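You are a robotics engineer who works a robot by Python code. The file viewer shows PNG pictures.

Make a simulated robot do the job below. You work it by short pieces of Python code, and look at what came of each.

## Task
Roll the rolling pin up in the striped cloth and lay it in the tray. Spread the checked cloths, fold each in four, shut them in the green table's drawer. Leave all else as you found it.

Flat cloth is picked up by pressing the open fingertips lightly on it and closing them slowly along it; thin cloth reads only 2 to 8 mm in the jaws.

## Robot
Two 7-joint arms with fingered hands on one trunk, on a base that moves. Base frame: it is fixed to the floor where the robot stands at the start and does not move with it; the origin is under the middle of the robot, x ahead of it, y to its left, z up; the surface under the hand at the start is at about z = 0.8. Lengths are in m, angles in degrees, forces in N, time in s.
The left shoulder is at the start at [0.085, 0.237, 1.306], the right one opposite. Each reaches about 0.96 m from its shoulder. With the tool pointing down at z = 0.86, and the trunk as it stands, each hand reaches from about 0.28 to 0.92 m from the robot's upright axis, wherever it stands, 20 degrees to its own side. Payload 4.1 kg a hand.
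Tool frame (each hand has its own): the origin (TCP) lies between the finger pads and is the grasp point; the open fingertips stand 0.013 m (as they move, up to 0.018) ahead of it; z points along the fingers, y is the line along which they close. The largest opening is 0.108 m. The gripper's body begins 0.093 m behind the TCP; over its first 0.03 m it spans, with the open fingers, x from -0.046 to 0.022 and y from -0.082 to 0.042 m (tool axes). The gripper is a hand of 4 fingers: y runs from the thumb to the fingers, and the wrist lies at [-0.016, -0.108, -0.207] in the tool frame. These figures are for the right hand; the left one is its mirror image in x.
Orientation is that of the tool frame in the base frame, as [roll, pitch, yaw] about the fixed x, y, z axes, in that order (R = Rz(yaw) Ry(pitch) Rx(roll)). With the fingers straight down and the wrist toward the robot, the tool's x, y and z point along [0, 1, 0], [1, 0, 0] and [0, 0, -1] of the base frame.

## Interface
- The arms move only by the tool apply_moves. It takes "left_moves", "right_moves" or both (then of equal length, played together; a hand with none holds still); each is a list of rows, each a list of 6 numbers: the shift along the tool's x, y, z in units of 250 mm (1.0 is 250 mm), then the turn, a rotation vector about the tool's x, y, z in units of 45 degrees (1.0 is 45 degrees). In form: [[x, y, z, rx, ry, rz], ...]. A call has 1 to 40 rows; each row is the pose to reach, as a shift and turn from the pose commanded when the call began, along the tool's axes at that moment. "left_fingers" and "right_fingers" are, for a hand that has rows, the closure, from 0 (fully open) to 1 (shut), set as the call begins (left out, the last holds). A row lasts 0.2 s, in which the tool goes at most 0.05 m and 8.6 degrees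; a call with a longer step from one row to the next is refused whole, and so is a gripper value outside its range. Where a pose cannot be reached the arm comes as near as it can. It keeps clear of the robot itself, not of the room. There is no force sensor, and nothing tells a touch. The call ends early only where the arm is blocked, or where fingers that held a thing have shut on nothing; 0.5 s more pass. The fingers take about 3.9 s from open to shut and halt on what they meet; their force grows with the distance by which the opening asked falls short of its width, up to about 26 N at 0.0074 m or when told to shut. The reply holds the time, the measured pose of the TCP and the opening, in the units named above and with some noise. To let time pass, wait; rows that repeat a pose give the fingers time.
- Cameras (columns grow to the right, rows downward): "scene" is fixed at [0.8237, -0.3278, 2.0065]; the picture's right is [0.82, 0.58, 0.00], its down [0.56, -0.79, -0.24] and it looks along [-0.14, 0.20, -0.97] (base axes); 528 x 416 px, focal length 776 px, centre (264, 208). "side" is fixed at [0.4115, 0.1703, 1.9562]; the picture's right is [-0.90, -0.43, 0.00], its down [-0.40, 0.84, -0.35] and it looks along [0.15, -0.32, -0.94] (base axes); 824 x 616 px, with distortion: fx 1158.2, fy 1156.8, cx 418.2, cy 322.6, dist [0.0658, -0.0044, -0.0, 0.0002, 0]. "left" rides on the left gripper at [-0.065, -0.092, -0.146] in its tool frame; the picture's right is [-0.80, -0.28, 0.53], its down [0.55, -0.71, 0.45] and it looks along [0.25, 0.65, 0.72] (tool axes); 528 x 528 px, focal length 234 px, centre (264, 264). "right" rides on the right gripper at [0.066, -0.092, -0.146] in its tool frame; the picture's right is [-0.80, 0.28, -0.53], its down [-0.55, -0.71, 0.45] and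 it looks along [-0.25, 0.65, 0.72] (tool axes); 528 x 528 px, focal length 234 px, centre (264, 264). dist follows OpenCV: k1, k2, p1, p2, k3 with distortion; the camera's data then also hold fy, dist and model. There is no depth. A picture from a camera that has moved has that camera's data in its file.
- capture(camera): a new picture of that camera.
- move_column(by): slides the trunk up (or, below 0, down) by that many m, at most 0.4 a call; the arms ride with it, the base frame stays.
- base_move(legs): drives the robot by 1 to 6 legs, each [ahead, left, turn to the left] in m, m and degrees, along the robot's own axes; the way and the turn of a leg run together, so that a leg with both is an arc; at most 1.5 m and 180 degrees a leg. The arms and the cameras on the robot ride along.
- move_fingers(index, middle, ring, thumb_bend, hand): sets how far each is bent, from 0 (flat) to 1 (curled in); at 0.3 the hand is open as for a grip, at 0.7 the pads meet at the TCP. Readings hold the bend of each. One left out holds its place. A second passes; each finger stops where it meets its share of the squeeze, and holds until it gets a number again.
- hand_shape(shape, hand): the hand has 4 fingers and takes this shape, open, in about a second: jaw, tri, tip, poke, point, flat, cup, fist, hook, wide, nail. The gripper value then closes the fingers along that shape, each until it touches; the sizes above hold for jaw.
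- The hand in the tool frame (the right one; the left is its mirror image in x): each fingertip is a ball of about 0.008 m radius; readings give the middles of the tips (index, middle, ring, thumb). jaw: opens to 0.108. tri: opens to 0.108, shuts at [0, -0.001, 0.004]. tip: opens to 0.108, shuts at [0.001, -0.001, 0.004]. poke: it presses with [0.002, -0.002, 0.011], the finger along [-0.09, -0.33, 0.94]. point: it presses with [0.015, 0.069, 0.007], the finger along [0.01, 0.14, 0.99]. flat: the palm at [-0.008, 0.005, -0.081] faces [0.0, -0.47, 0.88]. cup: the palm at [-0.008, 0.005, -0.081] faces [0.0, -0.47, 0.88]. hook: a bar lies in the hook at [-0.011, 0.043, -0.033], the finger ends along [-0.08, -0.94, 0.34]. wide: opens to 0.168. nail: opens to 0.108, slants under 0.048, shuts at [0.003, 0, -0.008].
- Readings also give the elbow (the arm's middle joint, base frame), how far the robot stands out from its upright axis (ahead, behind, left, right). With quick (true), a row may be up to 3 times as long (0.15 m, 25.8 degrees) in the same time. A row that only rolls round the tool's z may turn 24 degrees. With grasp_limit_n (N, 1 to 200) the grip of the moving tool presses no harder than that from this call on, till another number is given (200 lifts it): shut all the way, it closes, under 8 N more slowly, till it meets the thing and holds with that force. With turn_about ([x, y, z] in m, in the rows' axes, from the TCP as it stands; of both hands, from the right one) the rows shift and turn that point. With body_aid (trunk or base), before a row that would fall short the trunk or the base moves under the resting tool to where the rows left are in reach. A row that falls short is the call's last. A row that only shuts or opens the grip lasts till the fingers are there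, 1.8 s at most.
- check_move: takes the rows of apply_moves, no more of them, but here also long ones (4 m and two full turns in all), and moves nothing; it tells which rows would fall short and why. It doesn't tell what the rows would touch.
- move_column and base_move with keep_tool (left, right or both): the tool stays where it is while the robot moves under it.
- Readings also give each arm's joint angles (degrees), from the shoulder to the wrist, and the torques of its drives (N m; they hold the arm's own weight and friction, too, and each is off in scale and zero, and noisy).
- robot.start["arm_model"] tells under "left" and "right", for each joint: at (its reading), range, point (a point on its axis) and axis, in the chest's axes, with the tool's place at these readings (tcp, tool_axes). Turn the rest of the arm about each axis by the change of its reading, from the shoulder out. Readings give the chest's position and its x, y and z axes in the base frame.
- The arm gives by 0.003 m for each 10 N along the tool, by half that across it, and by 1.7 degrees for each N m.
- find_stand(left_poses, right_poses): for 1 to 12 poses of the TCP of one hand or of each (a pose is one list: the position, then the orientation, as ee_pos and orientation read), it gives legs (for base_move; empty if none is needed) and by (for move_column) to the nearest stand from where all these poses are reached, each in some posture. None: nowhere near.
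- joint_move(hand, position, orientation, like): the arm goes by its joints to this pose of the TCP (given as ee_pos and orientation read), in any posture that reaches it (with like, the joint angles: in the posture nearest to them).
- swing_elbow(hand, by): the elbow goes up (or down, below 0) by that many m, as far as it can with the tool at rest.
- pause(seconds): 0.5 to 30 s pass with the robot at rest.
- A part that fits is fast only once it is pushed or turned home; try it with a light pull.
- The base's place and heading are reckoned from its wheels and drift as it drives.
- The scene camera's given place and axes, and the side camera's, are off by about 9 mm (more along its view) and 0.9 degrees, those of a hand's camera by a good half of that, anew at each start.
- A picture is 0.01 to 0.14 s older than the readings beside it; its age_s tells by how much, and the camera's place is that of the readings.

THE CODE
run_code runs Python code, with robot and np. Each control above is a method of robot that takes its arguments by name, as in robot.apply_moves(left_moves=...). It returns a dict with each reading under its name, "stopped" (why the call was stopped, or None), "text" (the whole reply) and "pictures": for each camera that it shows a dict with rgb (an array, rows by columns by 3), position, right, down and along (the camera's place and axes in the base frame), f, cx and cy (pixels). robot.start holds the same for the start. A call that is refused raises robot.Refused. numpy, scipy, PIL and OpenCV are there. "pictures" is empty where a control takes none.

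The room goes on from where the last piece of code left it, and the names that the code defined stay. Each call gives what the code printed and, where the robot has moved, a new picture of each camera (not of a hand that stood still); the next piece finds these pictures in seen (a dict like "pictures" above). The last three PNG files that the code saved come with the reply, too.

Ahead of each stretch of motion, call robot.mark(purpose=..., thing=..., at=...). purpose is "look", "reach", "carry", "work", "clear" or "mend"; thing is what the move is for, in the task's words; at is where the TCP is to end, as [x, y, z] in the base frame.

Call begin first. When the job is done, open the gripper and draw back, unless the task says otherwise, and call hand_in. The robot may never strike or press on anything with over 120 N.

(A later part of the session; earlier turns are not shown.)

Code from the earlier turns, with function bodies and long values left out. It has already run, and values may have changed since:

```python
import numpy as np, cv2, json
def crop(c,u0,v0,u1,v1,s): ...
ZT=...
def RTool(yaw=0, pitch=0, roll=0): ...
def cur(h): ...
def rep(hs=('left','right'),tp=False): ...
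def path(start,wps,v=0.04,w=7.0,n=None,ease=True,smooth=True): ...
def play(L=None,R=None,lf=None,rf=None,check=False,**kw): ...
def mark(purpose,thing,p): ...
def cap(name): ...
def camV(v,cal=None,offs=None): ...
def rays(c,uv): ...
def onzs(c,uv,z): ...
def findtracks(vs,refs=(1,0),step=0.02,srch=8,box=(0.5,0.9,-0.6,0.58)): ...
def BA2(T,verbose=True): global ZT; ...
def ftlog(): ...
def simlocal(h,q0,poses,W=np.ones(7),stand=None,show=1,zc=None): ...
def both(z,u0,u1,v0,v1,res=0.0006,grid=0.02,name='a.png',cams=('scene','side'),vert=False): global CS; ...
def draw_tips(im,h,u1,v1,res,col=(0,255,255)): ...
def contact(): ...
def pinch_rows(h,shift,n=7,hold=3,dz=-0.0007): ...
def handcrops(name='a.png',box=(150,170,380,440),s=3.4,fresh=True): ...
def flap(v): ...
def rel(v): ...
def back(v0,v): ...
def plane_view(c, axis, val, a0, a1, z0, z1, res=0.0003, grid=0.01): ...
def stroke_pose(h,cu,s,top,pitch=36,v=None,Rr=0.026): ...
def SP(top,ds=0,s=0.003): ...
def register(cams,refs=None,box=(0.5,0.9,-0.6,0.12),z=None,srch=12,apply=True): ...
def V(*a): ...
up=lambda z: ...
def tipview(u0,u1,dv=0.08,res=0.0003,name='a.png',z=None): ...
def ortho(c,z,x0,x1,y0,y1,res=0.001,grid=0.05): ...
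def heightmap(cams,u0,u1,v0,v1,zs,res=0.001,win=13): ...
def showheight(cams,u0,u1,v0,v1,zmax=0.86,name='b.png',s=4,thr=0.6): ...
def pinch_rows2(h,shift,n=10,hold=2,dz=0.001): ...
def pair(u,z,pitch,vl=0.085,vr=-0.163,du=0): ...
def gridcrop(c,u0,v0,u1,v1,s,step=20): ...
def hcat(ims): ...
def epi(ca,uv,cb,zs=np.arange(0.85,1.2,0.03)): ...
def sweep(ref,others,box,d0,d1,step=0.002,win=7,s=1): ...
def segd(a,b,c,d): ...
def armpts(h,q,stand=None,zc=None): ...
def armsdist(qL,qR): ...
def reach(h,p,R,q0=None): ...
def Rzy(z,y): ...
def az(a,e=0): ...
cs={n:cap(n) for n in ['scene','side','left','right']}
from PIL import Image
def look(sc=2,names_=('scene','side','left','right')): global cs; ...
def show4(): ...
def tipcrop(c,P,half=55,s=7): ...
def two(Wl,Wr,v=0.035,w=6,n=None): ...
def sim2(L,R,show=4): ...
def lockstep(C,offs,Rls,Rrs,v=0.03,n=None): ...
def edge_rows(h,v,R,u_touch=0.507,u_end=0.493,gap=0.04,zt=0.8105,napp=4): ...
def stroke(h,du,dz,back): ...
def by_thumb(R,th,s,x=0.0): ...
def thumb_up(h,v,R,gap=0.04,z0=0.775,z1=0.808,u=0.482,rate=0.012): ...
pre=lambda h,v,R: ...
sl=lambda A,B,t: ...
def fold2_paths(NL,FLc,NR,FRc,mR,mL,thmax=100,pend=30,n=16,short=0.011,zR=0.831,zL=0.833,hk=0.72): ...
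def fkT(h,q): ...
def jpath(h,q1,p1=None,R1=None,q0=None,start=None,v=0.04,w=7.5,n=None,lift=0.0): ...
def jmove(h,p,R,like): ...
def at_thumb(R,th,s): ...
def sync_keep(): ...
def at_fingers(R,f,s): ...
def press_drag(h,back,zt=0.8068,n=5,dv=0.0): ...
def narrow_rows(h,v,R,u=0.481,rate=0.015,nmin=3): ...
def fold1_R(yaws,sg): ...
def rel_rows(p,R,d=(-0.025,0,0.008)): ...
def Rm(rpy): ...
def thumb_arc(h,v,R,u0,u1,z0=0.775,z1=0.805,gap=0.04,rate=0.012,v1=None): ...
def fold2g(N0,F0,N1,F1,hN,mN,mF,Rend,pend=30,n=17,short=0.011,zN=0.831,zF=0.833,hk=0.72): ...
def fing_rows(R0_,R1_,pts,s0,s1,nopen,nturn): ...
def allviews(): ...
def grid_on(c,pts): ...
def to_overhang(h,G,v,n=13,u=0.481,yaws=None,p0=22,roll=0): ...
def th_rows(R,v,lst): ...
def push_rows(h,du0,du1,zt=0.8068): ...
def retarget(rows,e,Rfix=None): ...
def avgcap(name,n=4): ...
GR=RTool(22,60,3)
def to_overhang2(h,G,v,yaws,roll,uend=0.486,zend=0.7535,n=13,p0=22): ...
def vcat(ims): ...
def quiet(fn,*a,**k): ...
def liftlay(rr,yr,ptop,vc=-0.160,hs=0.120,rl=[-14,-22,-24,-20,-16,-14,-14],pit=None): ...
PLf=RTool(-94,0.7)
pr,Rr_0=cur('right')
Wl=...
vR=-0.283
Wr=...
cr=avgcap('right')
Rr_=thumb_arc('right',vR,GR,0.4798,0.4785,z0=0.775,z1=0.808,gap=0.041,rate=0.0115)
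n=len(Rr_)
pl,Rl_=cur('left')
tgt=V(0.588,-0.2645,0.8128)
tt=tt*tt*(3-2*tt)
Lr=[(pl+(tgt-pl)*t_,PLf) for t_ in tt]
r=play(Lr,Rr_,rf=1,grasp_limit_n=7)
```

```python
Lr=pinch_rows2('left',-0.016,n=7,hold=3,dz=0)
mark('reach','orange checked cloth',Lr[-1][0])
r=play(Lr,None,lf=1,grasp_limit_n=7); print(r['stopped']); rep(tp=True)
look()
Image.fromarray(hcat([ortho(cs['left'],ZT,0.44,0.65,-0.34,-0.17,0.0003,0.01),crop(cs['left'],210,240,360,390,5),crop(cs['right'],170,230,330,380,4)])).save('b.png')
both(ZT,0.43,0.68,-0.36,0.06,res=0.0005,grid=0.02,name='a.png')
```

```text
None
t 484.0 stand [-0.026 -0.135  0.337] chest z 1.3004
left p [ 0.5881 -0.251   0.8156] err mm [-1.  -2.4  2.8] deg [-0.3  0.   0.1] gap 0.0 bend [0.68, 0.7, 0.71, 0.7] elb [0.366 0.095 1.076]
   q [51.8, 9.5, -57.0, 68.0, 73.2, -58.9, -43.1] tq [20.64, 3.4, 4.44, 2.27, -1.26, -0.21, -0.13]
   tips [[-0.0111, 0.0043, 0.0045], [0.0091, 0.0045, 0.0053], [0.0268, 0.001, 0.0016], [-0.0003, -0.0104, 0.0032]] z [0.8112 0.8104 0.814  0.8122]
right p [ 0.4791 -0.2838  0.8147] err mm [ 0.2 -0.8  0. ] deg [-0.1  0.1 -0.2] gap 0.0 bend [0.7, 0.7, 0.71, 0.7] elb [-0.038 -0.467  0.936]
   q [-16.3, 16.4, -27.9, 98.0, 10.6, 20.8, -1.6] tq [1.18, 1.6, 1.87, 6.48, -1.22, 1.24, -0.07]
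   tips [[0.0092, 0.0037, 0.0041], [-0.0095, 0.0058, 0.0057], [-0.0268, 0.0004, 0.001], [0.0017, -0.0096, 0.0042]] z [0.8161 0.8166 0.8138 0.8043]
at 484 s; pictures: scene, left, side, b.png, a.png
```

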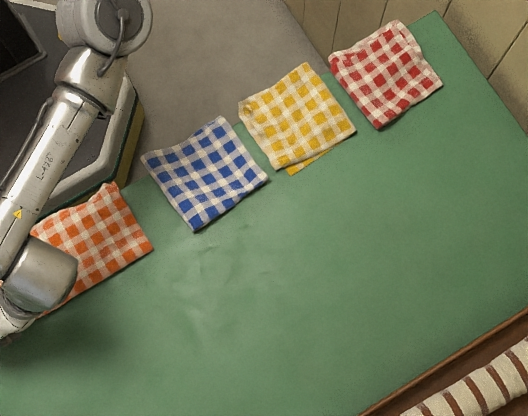

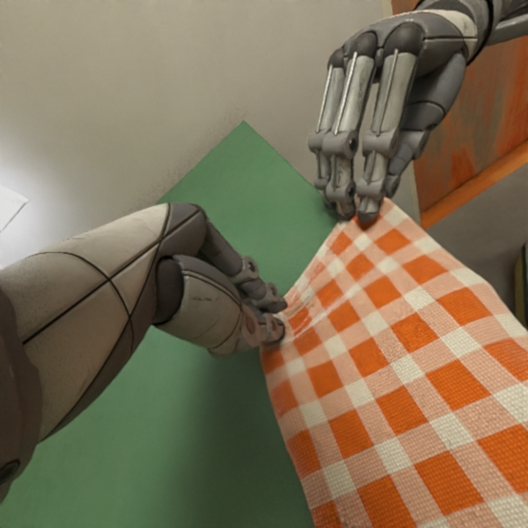

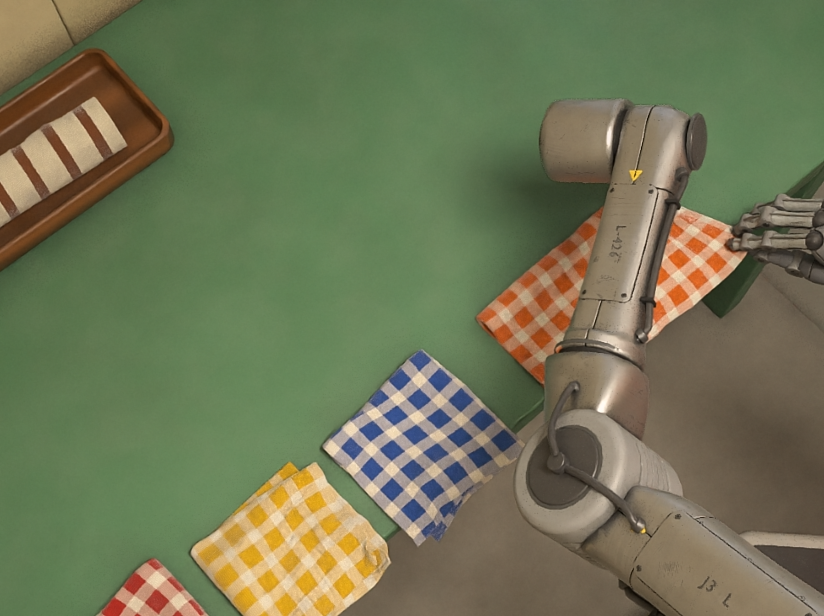

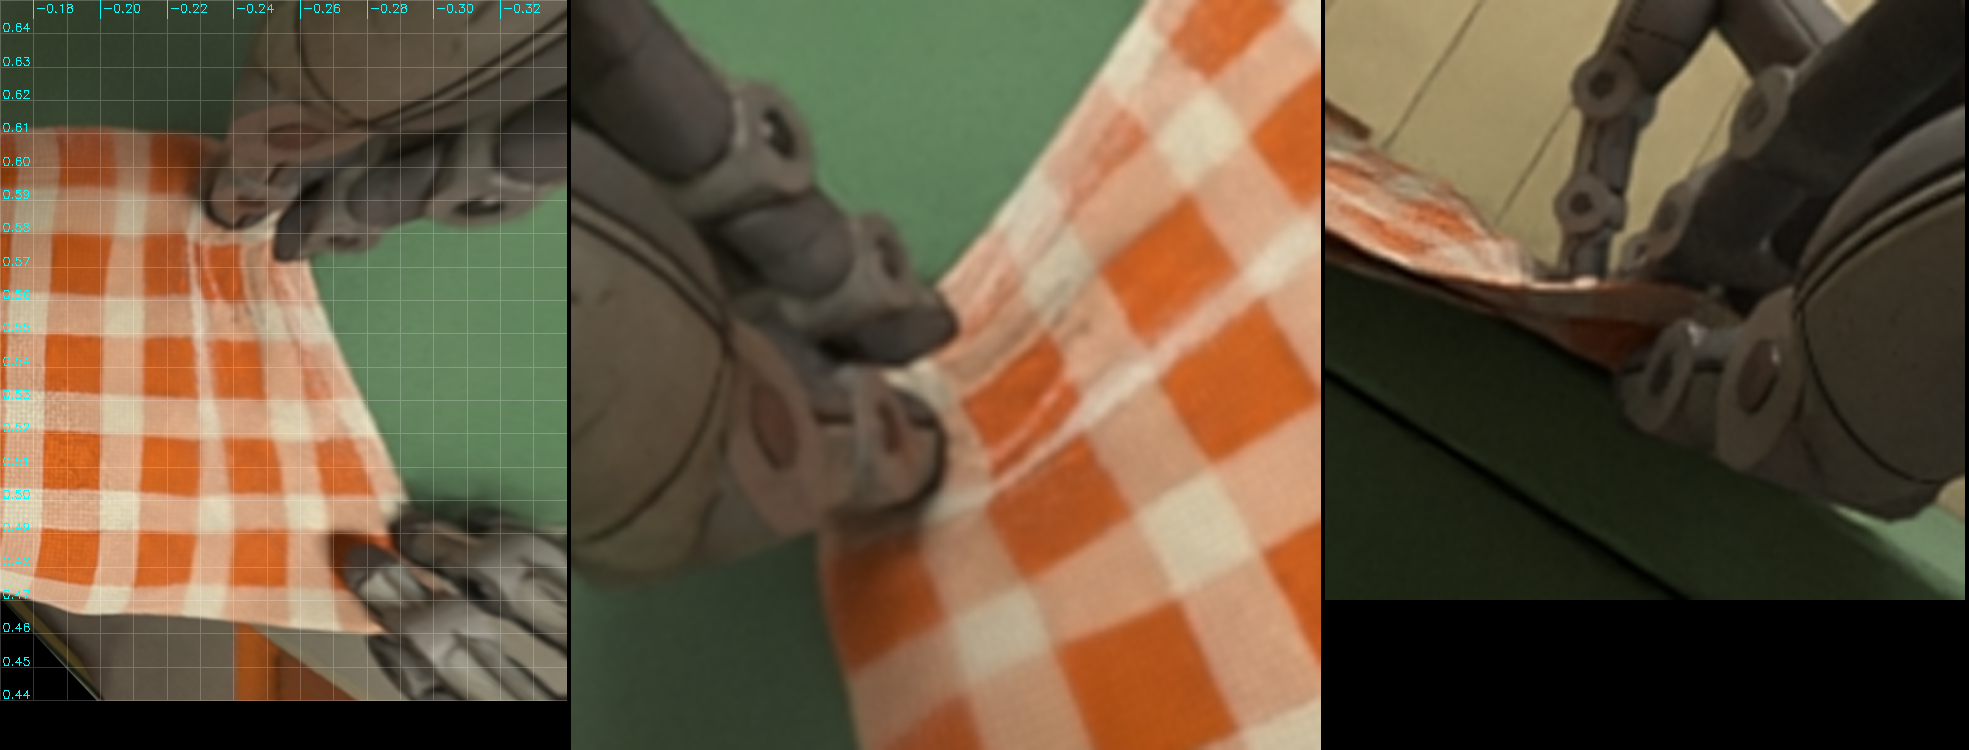

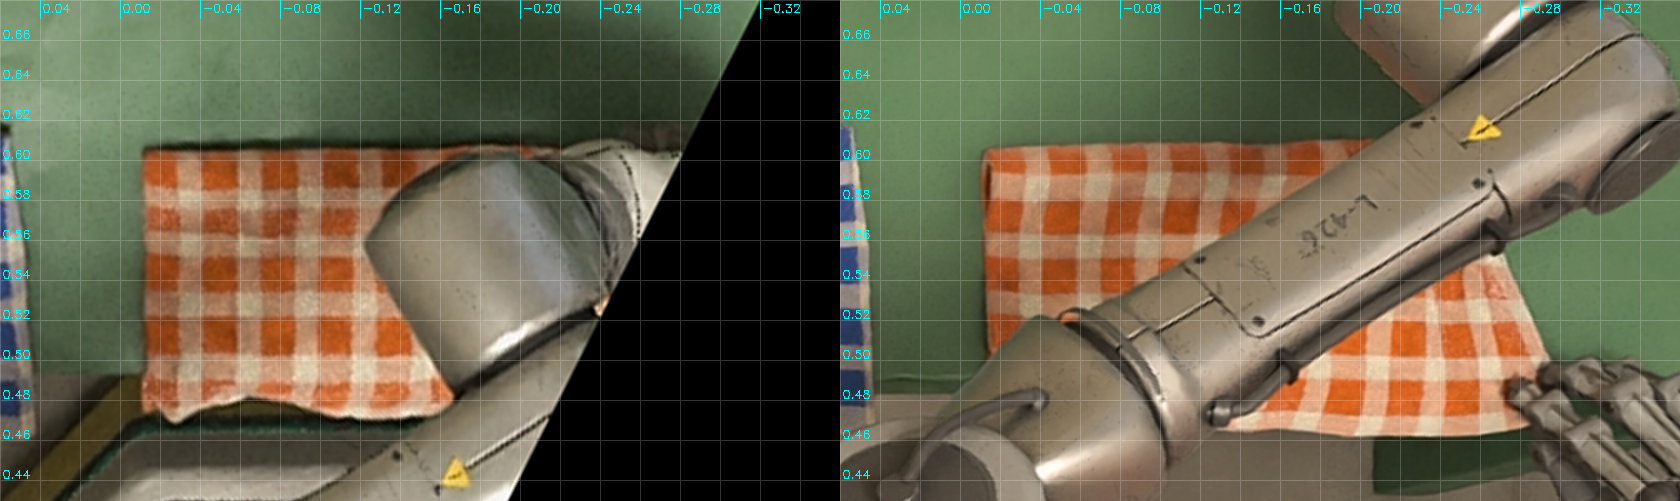

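```python
RendR=Rzy((0.9,0.15,-0.4),(-0.2,0.95,-0.15))
N0=(0.460,-0.300);F0=(0.604,-0.301);N1=(0.461,-0.011);F1=(0.605,-0.011)
mN=(0.479,-0.283); mF=(0.588,-0.251)
Lf,Rf=fold2g(N0,F0,N1,F1,'right',mN,mF,RendR,hk=0.85)
sim2(Lf,Rf,show=2)
r=play(Lf,Rf,check=True)
print(np.round(Lf[-1][1],2))
```

```text
right r 0.127 end [ 0.48  -0.039  0.831]
left r 0.095 end [ 0.589 -0.072  0.833]
axis [ 1.    -0.003] sep [0.115, 0.115, 0.114, 0.113, 0.113, 0.113, 0.113, 0.113, 0.113, 0.112, 0.111, 0.111, 0.112, 0.112, 0.113, 0.113, 0.114]
0 [ 0.589 -0.246  0.818] err 0.000 [ 52  10 -57  68  74 -59 -44] elb [0.366 0.097 1.079]
2 [ 0.589 -0.229  0.842] err 0.000 [ 51  14 -55  74  75 -61 -42] elb [0.367 0.124 1.08 ]
4 [ 0.589 -0.205  0.867] err 0.000 [ 50  18 -52  80  77 -62 -42] elb [0.363 0.156 1.081]
6 [ 0.589 -0.178  0.888] err 0.000 [ 48  23 -49  85  81 -63 -44] elb [0.356 0.188 1.081]
8 [ 0.589 -0.151  0.893] err 0.000 [ 45  26 -46  87  85 -62 -49] elb [0.344 0.213 1.076]
10 [ 0.589 -0.123  0.875] err 0.000 [ 42  28 -42  84  91 -62 -57] elb [0.327 0.229 1.064]
12 [ 0.589 -0.098  0.852] err 0.000 [ 39  28 -39  80  97 -63 -68] elb [0.311 0.237 1.052]
14 [ 0.589 -0.079  0.838] err 0.000 [ 37  27 -35  74 104 -65 -77] elb [0.301 0.239 1.043]
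16 [ 0.589 -0.072  0.833] err 0.000 [ 36  27 -33  71 107 -67 -82] elb [0.298 0.236 1.039]
0 [ 0.479 -0.279  0.822] err 0.000 [-16  17 -29  99   9  19  -3] elb [-0.037 -0.472  0.937]
2 [ 0.479 -0.257  0.854] err 0.000 [-14  20 -31 105   2  12  -7] elb [-0.03  -0.489  0.941]
4 [ 0.479 -0.223  0.887] err 0.000 [-12  23 -36 111  -5   3 -10] elb [-0.011 -0.504  0.942]
6 [ 0.479 -0.185  0.914] err 0.000 [ -6  25 -42 116 -11  -8 -13] elb [ 0.025 -0.519  0.944]
8 [ 0.479 -0.148  0.92 ] err 0.000 [  1  27 -50 117 -16 -16 -17] elb [ 0.07  -0.528  0.949]
10 [ 0.48  -0.11   0.892] err 0.000 [  7  26 -57 112 -19 -22 -23] elb [ 0.11  -0.518  0.95 ]
12 [ 0.48  -0.075  0.859] err 0.000 [ 13  24 -65 106 -21 -27 -28] elb [ 0.149 -0.5    0.952]
14 [ 0.48  -0.049  0.839] err 0.000 [ 17  22 -69 102 -22 -31 -31] elb [ 0.173 -0.481  0.953]
16 [ 0.48  -0.039  0.831] err 0.000 [ 16  20 -69 100 -23 -30 -31] elb [ 0.17  -0.47   0.949]
min arm dist 0.153
every row is in reach
left fingertips at the last pose, as now bent (base frame): [[0.499, -0.305, 0.83], [0.515, -0.315, 0.832], [0.534, -0.318, 0.834], [0.514, -0.298, 0.824]]
right fingertips at the last pose, as now bent (base frame): [[0.424, -0.229, 0.821], [0.433, -0.228, 0.836], [0.436, -0.229, 0.855], [0.425, -0.242, 0.83]]
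[[ 1.   -0.07 -0.  ]
 [-0.06 -0.86 -0.51]
 [ 0.03  0.51 -0.86]]
at 484 s; pictures: scene, side
```

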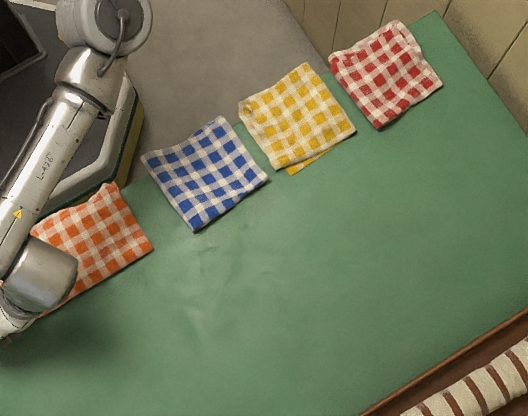

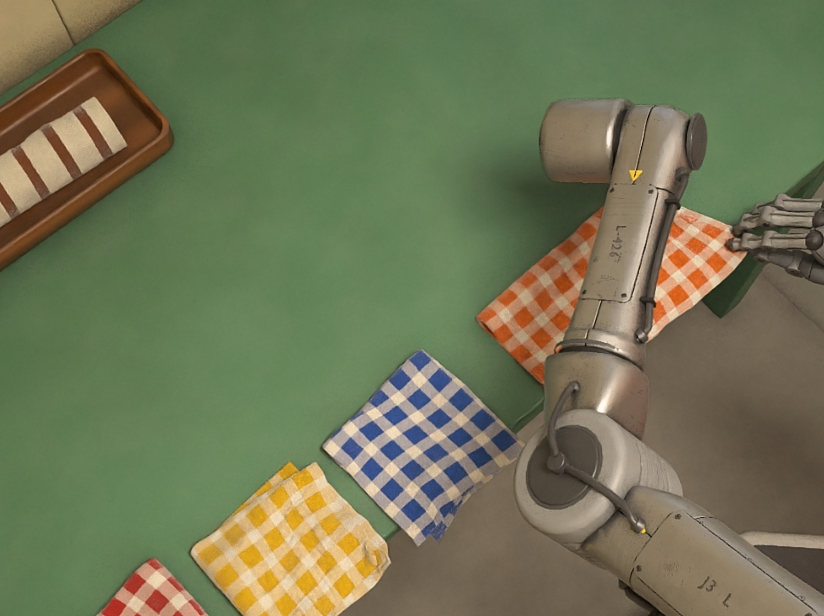

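```python
mark('work','orange checked cloth',Rf[-1][0])
r=play(Lf[:8],Rf[:8],lf=1,rf=1,grasp_limit_n=10); print(r['stopped']); rep(tp=True)
look()
Image.fromarray(hcat([ortho(cs['left'],ZT,0.43,0.66,-0.22,0.06,0.0004,0.02),ortho(cs['scene'],ZT,0.43,0.66,-0.22,0.06,0.0004,0.02)])).save('b.png')
Image.fromarray(np.hstack([cv2.resize(cs[k]['rgb'],None,fx=1.7,fy=1.7,interpolation=cv2.INTER_CUBIC) for k in ('left','right')])).save('c.png')
```

```text
None
t 486.2 stand [-0.026 -0.135  0.337] chest z 1.3003
left p [ 0.5886 -0.1649  0.8934] err mm [-0.3 -0.8  0.2] deg [0.1 0.1 0.2] gap 0.0 bend [0.68, 0.7, 0.71, 0.7] elb [0.35  0.203 1.077]
   q [46.4, 24.6, -47.2, 87.1, 82.4, -62.8, -45.2] tq [24.62, 4.59, 7.3, 5.29, -0.54, 0.82, 0.1]
   tips [[-0.0111, 0.0043, 0.0045], [0.009, 0.0061, 0.0058], [0.0268, 0.001, 0.0016], [-0.0008, -0.0103, 0.0044]] z [0.8897 0.8889 0.8923 0.8872]
right p [ 0.479  -0.167   0.9208] err mm [-0.3 -0.6  0.1] deg [-0.2  0.  -0.1] gap 0.0 bend [0.7, 0.7, 0.71, 0.7] elb [ 0.046 -0.525  0.946]
   q [-3.4, 26.5, -45.7, 117.6, -14.4, -12.7, -15.1] tq [4.19, 0.73, 3.06, 7.51, -1.19, 1.23, -0.06]
   tips [[0.0092, 0.0037, 0.0041], [-0.0097, 0.004, 0.0052], [-0.0268, 0.0004, 0.001], [0.0017, -0.0096, 0.0042]] z [0.9141 0.9271 0.9395 0.9127]
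at 486 s; pictures: scene, right, left, side, b.png, c.png
```

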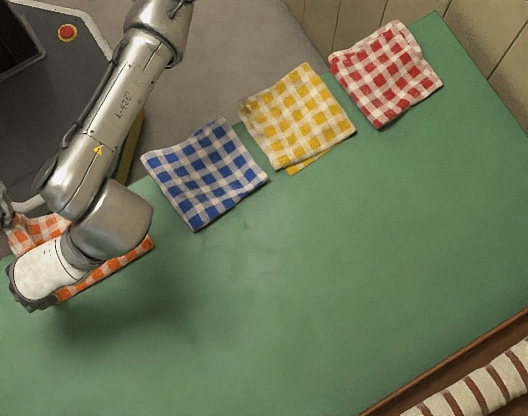

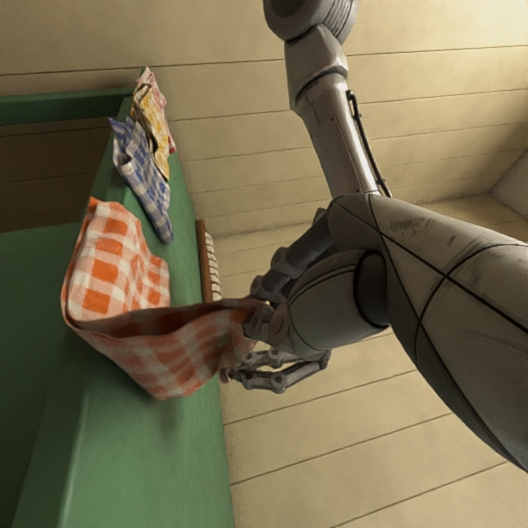

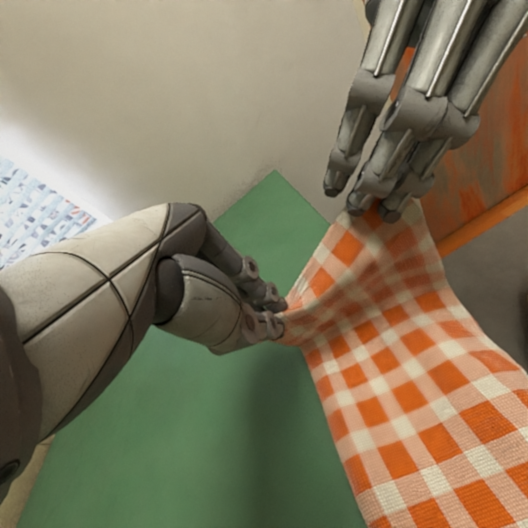

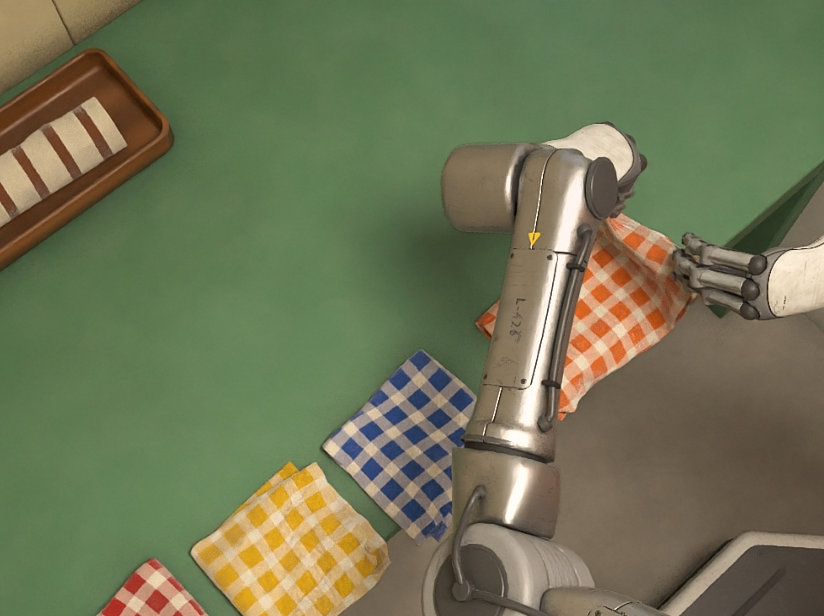

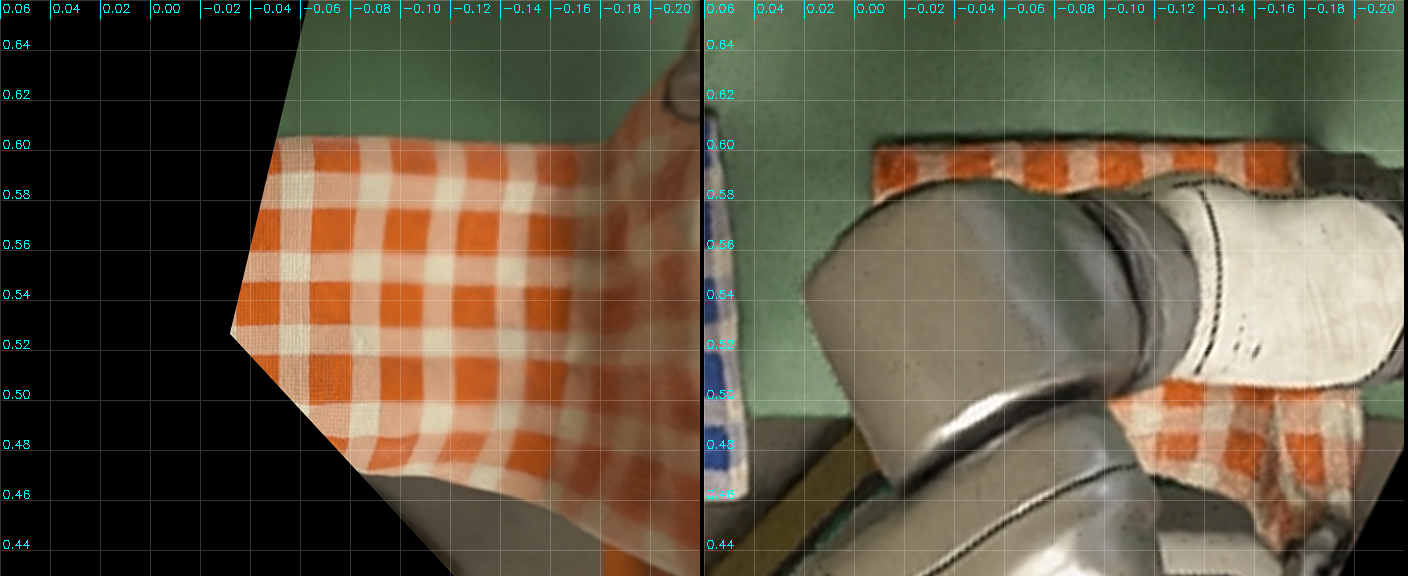

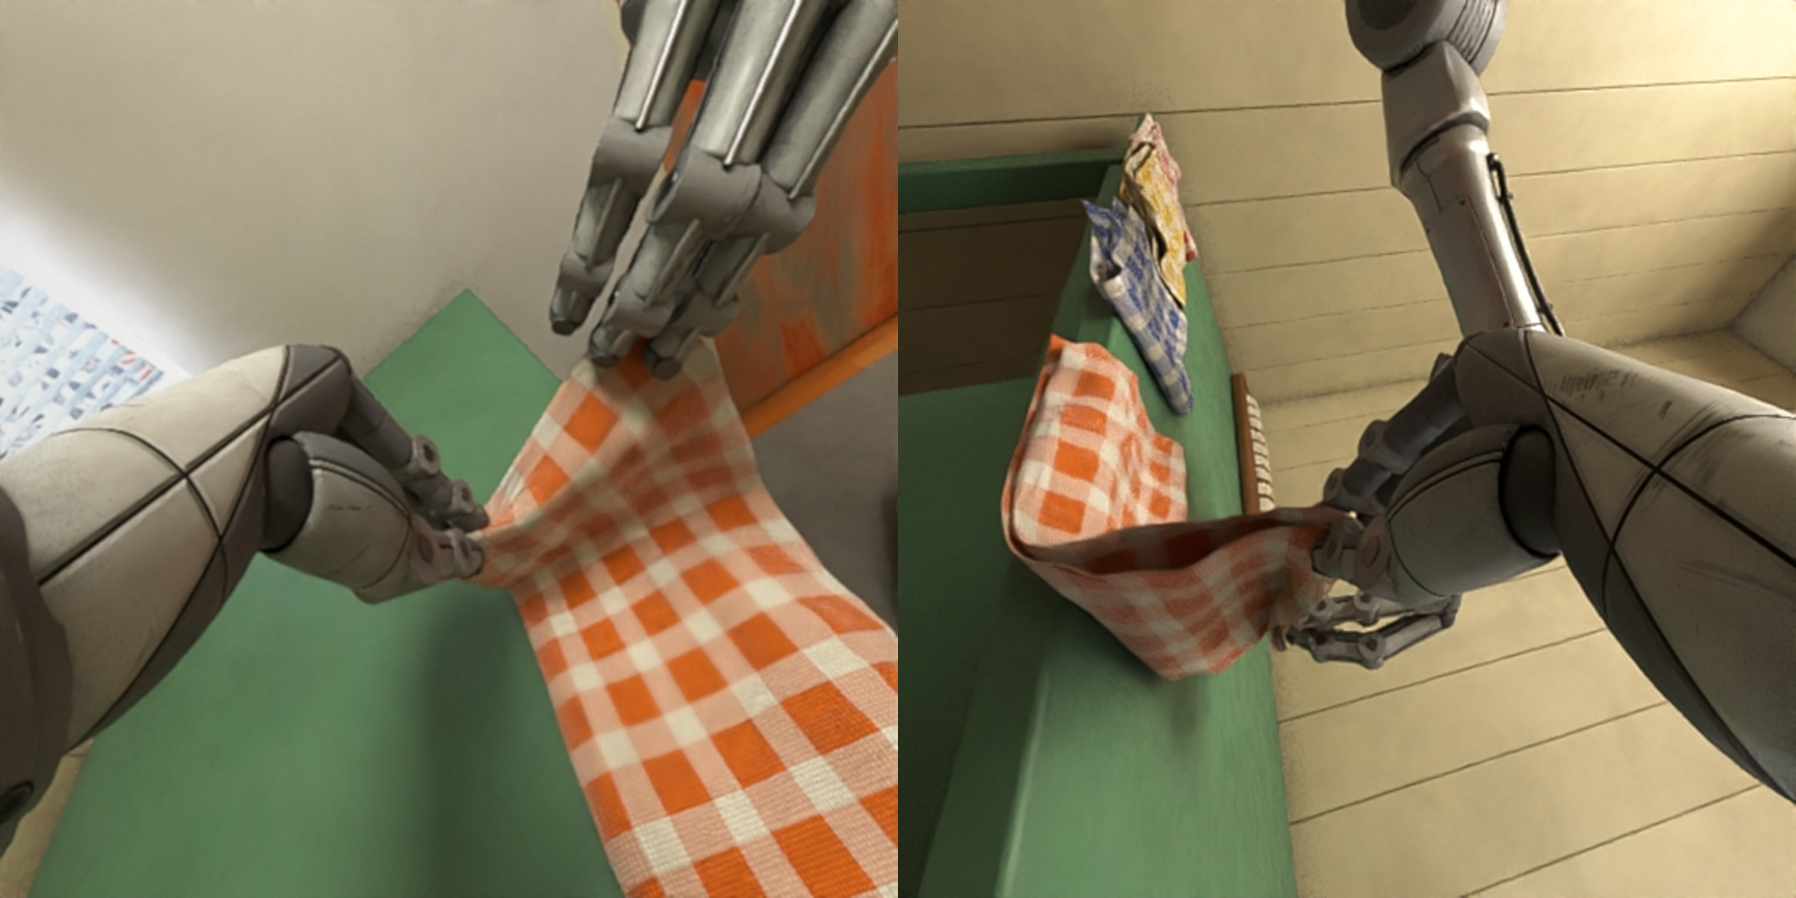

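```python
Lf2=retarget(Lf[8:],V(0.586,-0.068,0.833)); Rf2=retarget(Rf[8:],V(0.478,-0.036,0.831))
r=play(Lf2,Rf2); print(r['stopped']); rep(tp=True)
look()
Image.fromarray(hcat([ortho(cs[k],ZT+0.004,0.43,0.66,-0.20,0.06,0.0004,0.02) for k in ('left','scene','side')])).save('b.png')
Image.fromarray(np.hstack([cv2.resize(cs[k]['rgb'],None,fx=1.7,fy=1.7,interpolation=cv2.INTER_CUBIC) for k in ('left','right')])).save('c.png')
```

```text
None
t 488.6 stand [-0.026 -0.135  0.337] chest z 1.3005
left p [ 0.5852 -0.0677  0.8328] err mm [-0.8  0.3 -0.2] deg [ 0.1  0.3 -0.2] gap 0.0 bend [0.68, 0.7, 0.71, 0.7] elb [0.294 0.243 1.037]
   q [35.1, 27.6, -32.7, 72.8, 106.7, -67.1, -81.3] tq [23.62, 6.3, 6.48, 6.67, 0.73, 0.34, 0.13]
   tips [[-0.0099, 0.0027, 0.005], [0.009, 0.0061, 0.0058], [0.0268, 0.001, 0.0016], [-0.0017, -0.0117, 0.0035]] z [0.8296 0.8312 0.8327 0.8238]
right p [ 0.478  -0.0357  0.8313] err mm [-0.   0.3  0.3] deg [-0.1  0.1  0.3] gap 0.0 bend [0.7, 0.7, 0.71, 0.7] elb [ 0.171 -0.469  0.948]
   q [16.2, 19.7, -69.6, 100.1, -23.6, -30.4, -31.2] tq [7.41, -1.33, 4.11, 6.81, -1.41, 0.75, -0.06]
   tips [[0.0087, 0.0052, 0.0041], [-0.0099, 0.0039, 0.0072], [-0.0268, 0.0004, 0.001], [0.0017, -0.0096, 0.0042]] z [0.821  0.8368 0.855  0.8295]
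at 489 s; pictures: scene, right, left, side, b.png, c.png
```

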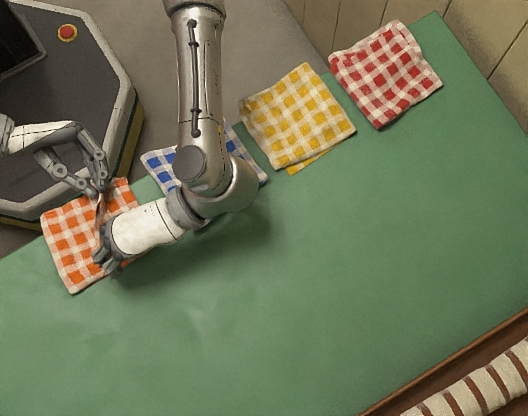

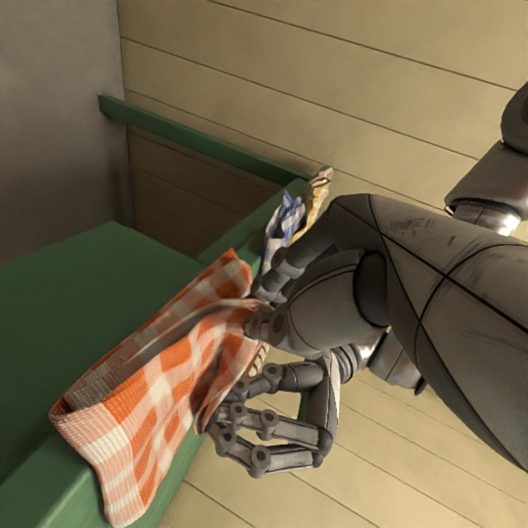

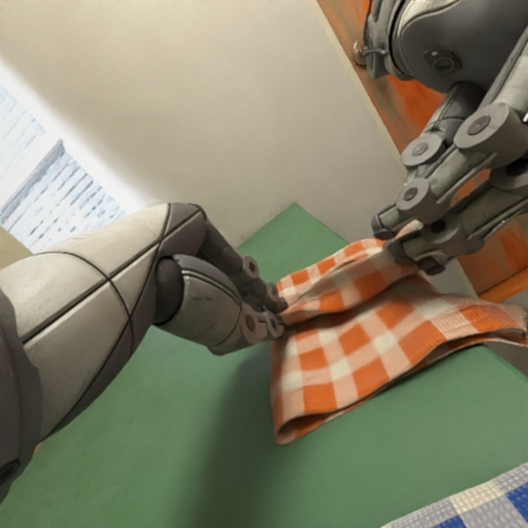

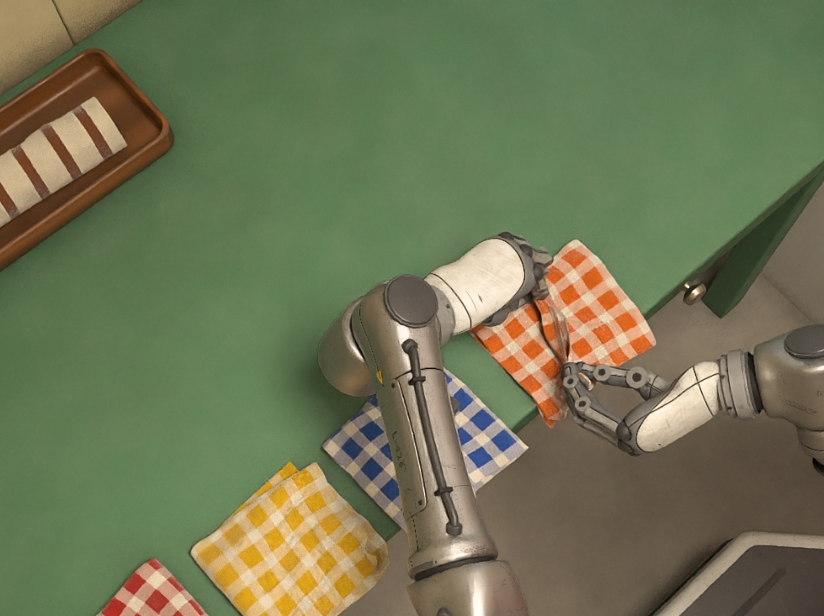

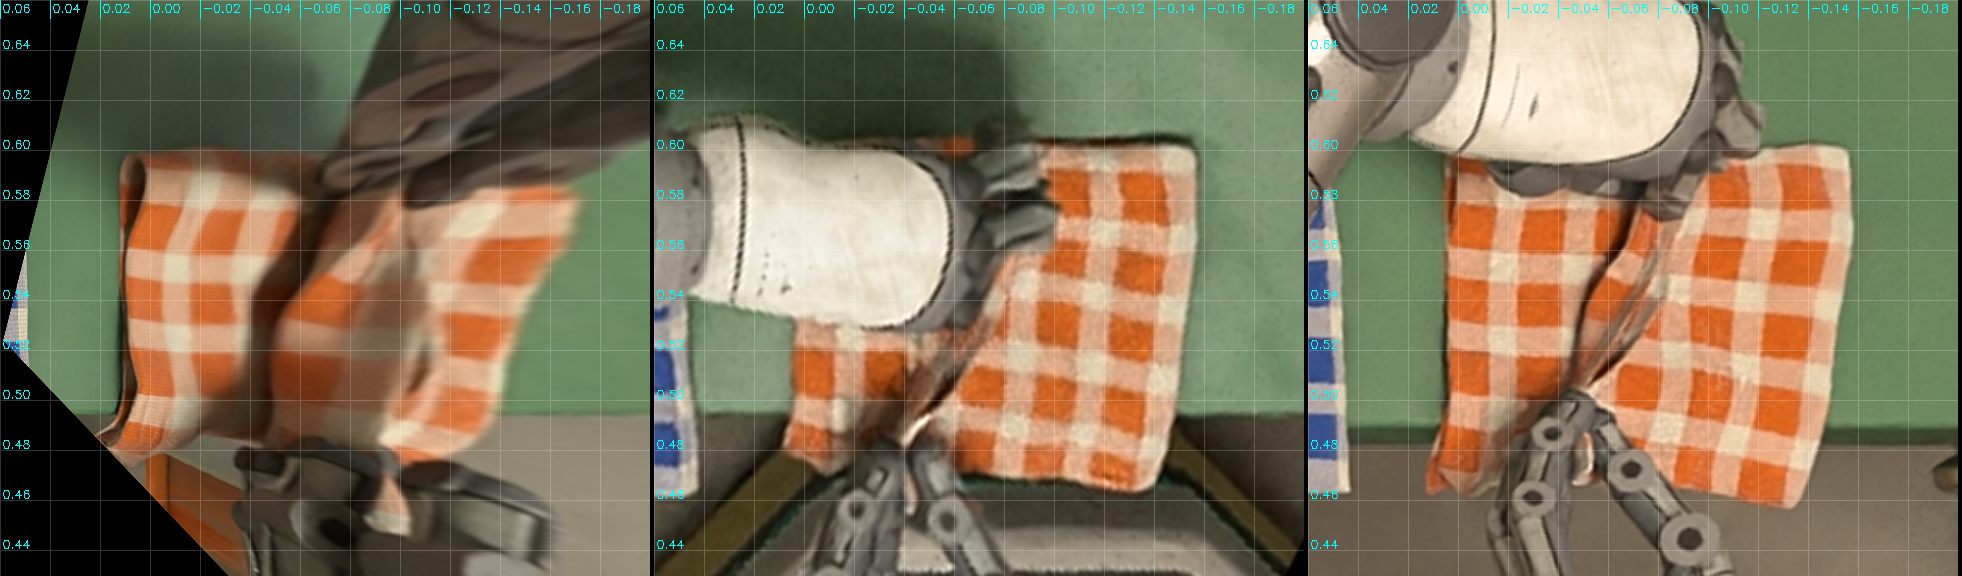

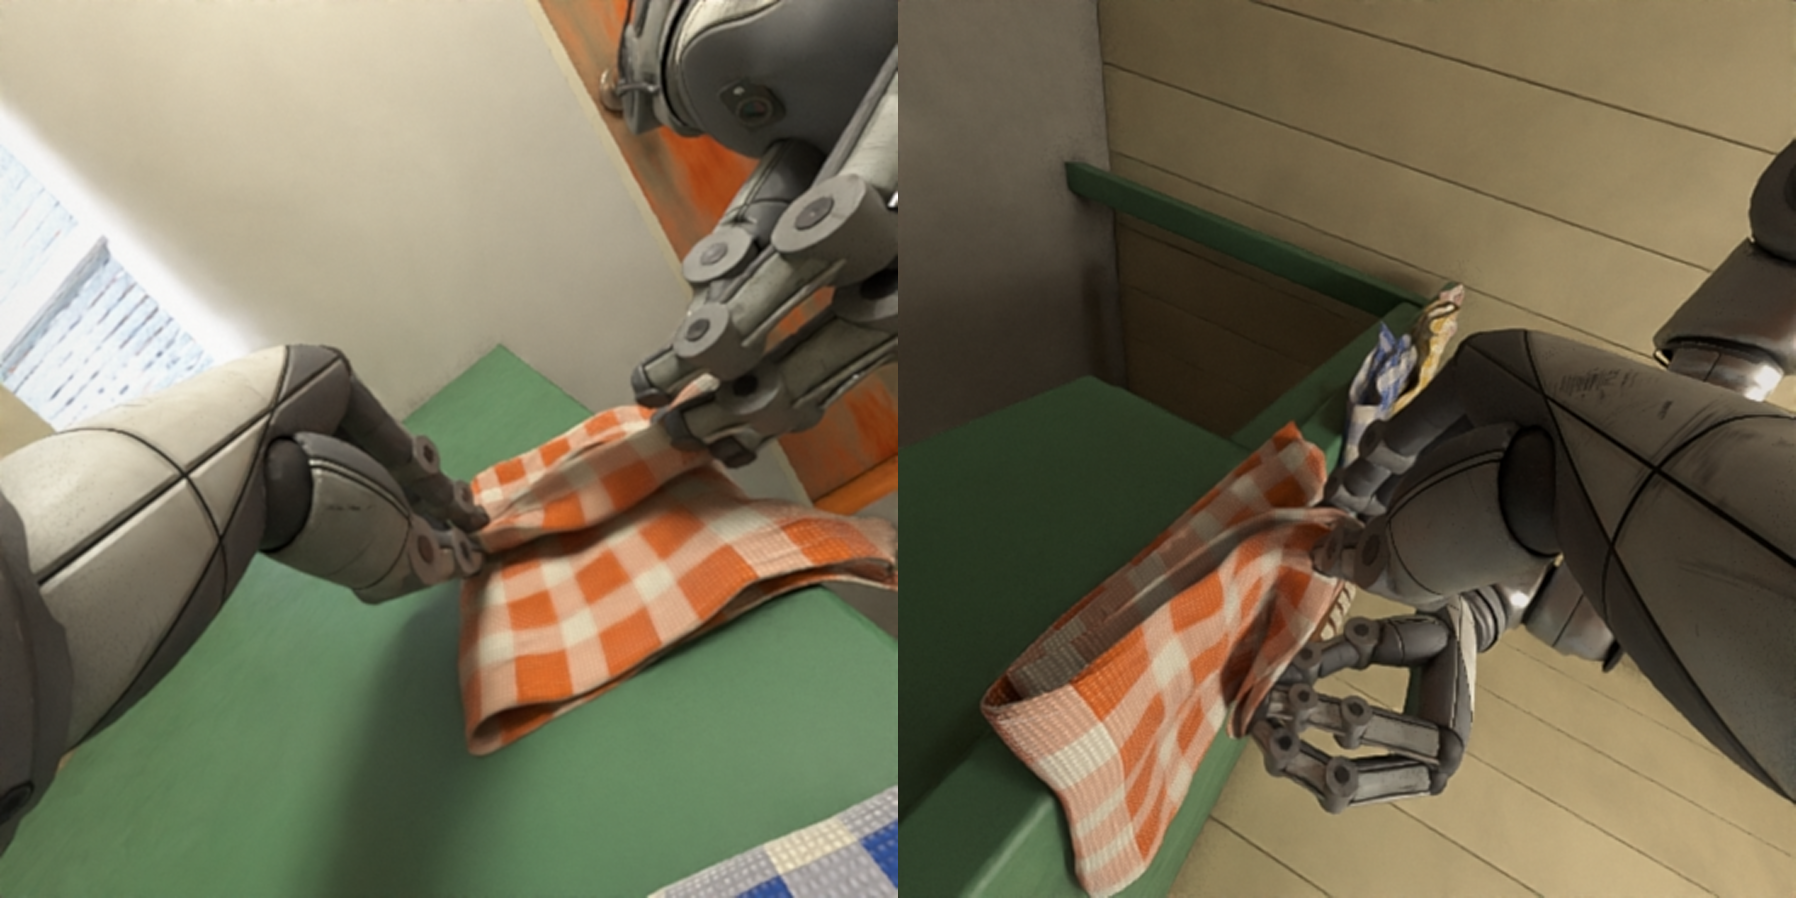

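```python
pl,Rl_=cur('left'); pr,Rr_0=cur('right')
dl=[(0.003,0.010),(0.012,0.022),(0.022,0.024),(0.029,0.015),(0.033,0.005),(0.034,0.002)]
dr=[(0.001,0.011),(0.006,0.024),(0.012,0.027),(0.018,0.017),(0.021,0.006),(0.022,0.002)]
Lr=[(pl+V(0,a,b),Rl_) for a,b in dl]; Rr_=[(pr+V(0,a,b),Rr_0) for a,b in dr]
r=play(Lr,Rr_,check=True)
if 'every row is in reach' in r['text']:
    mark('work','orange checked cloth',Rr_[-1][0])
    r=play(Lr,Rr_); print(r['stopped']); rep(tp=True)
    look()
    Image.fromarray(hcat([ortho(cs[k],ZT+0.004,0.43,0.66,-0.19,0.06,0.0004,0.02) for k in ('left','scene','side')])).save('b.png')
    Image.fromarray(np.hstack([cv2.resize(cs[k]['rgb'],None,fx=1.7,fy=1.7,interpolation=cv2.INTER_CUBIC) for k in ('left','right')])).save('c.png')
```

```text
every row is in reach
left fingertips at the last pose, as now bent (base frame): [[0.511, -0.269, 0.832], [0.527, -0.28, 0.833], [0.546, -0.282, 0.836], [0.525, -0.262, 0.826]]
right fingertips at the last pose, as now bent (base frame): [[0.433, -0.205, 0.822], [0.442, -0.205, 0.839], [0.444, -0.205, 0.857], [0.433, -0.219, 0.832]]
None
t 491.0 stand [-0.026 -0.135  0.337] chest z 1.3005
left p [ 0.5854 -0.0346  0.8353] err mm [-0.6 -0.6  0.3] deg [ 0.3  0.2 -0.1] gap 0.0 bend [0.68, 0.7, 0.71, 0.7] elb [0.289 0.258 1.041]
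   q [34.2, 29.9, -30.6, 72.6, 107.9, -69.7, -82.7] tq [22.45, 8.44, 6.6, 5.39, 0.79, 0.16, 0.06]
   tips [[-0.0099, 0.0027, 0.005], [0.009, 0.0061, 0.0058], [0.0268, 0.001, 0.0016], [-0.0014, -0.0099, 0.0045]] z [0.8321 0.8337 0.8352 0.8264]
right p [ 0.4776 -0.0152  0.8338] err mm [-0.4 -1.2  0.8] deg [0.  0.2 0.4] gap 0.0 bend [0.7, 0.7, 0.71, 0.7] elb [ 0.177 -0.451  0.945]
   q [17.0, 17.1, -70.2, 98.6, -23.8, -31.7, -31.2] tq [7.56, -3.0, 4.2, 6.14, -1.56, 0.8, -0.08]
   tips [[0.0087, 0.0052, 0.0041], [-0.0099, 0.0039, 0.0072], [-0.0268, 0.0004, 0.001], [0.0017, -0.0096, 0.0042]] z [0.8235 0.8393 0.8575 0.8319]
at 491 s; pictures: scene, right, left, side, b.png, c.png
```

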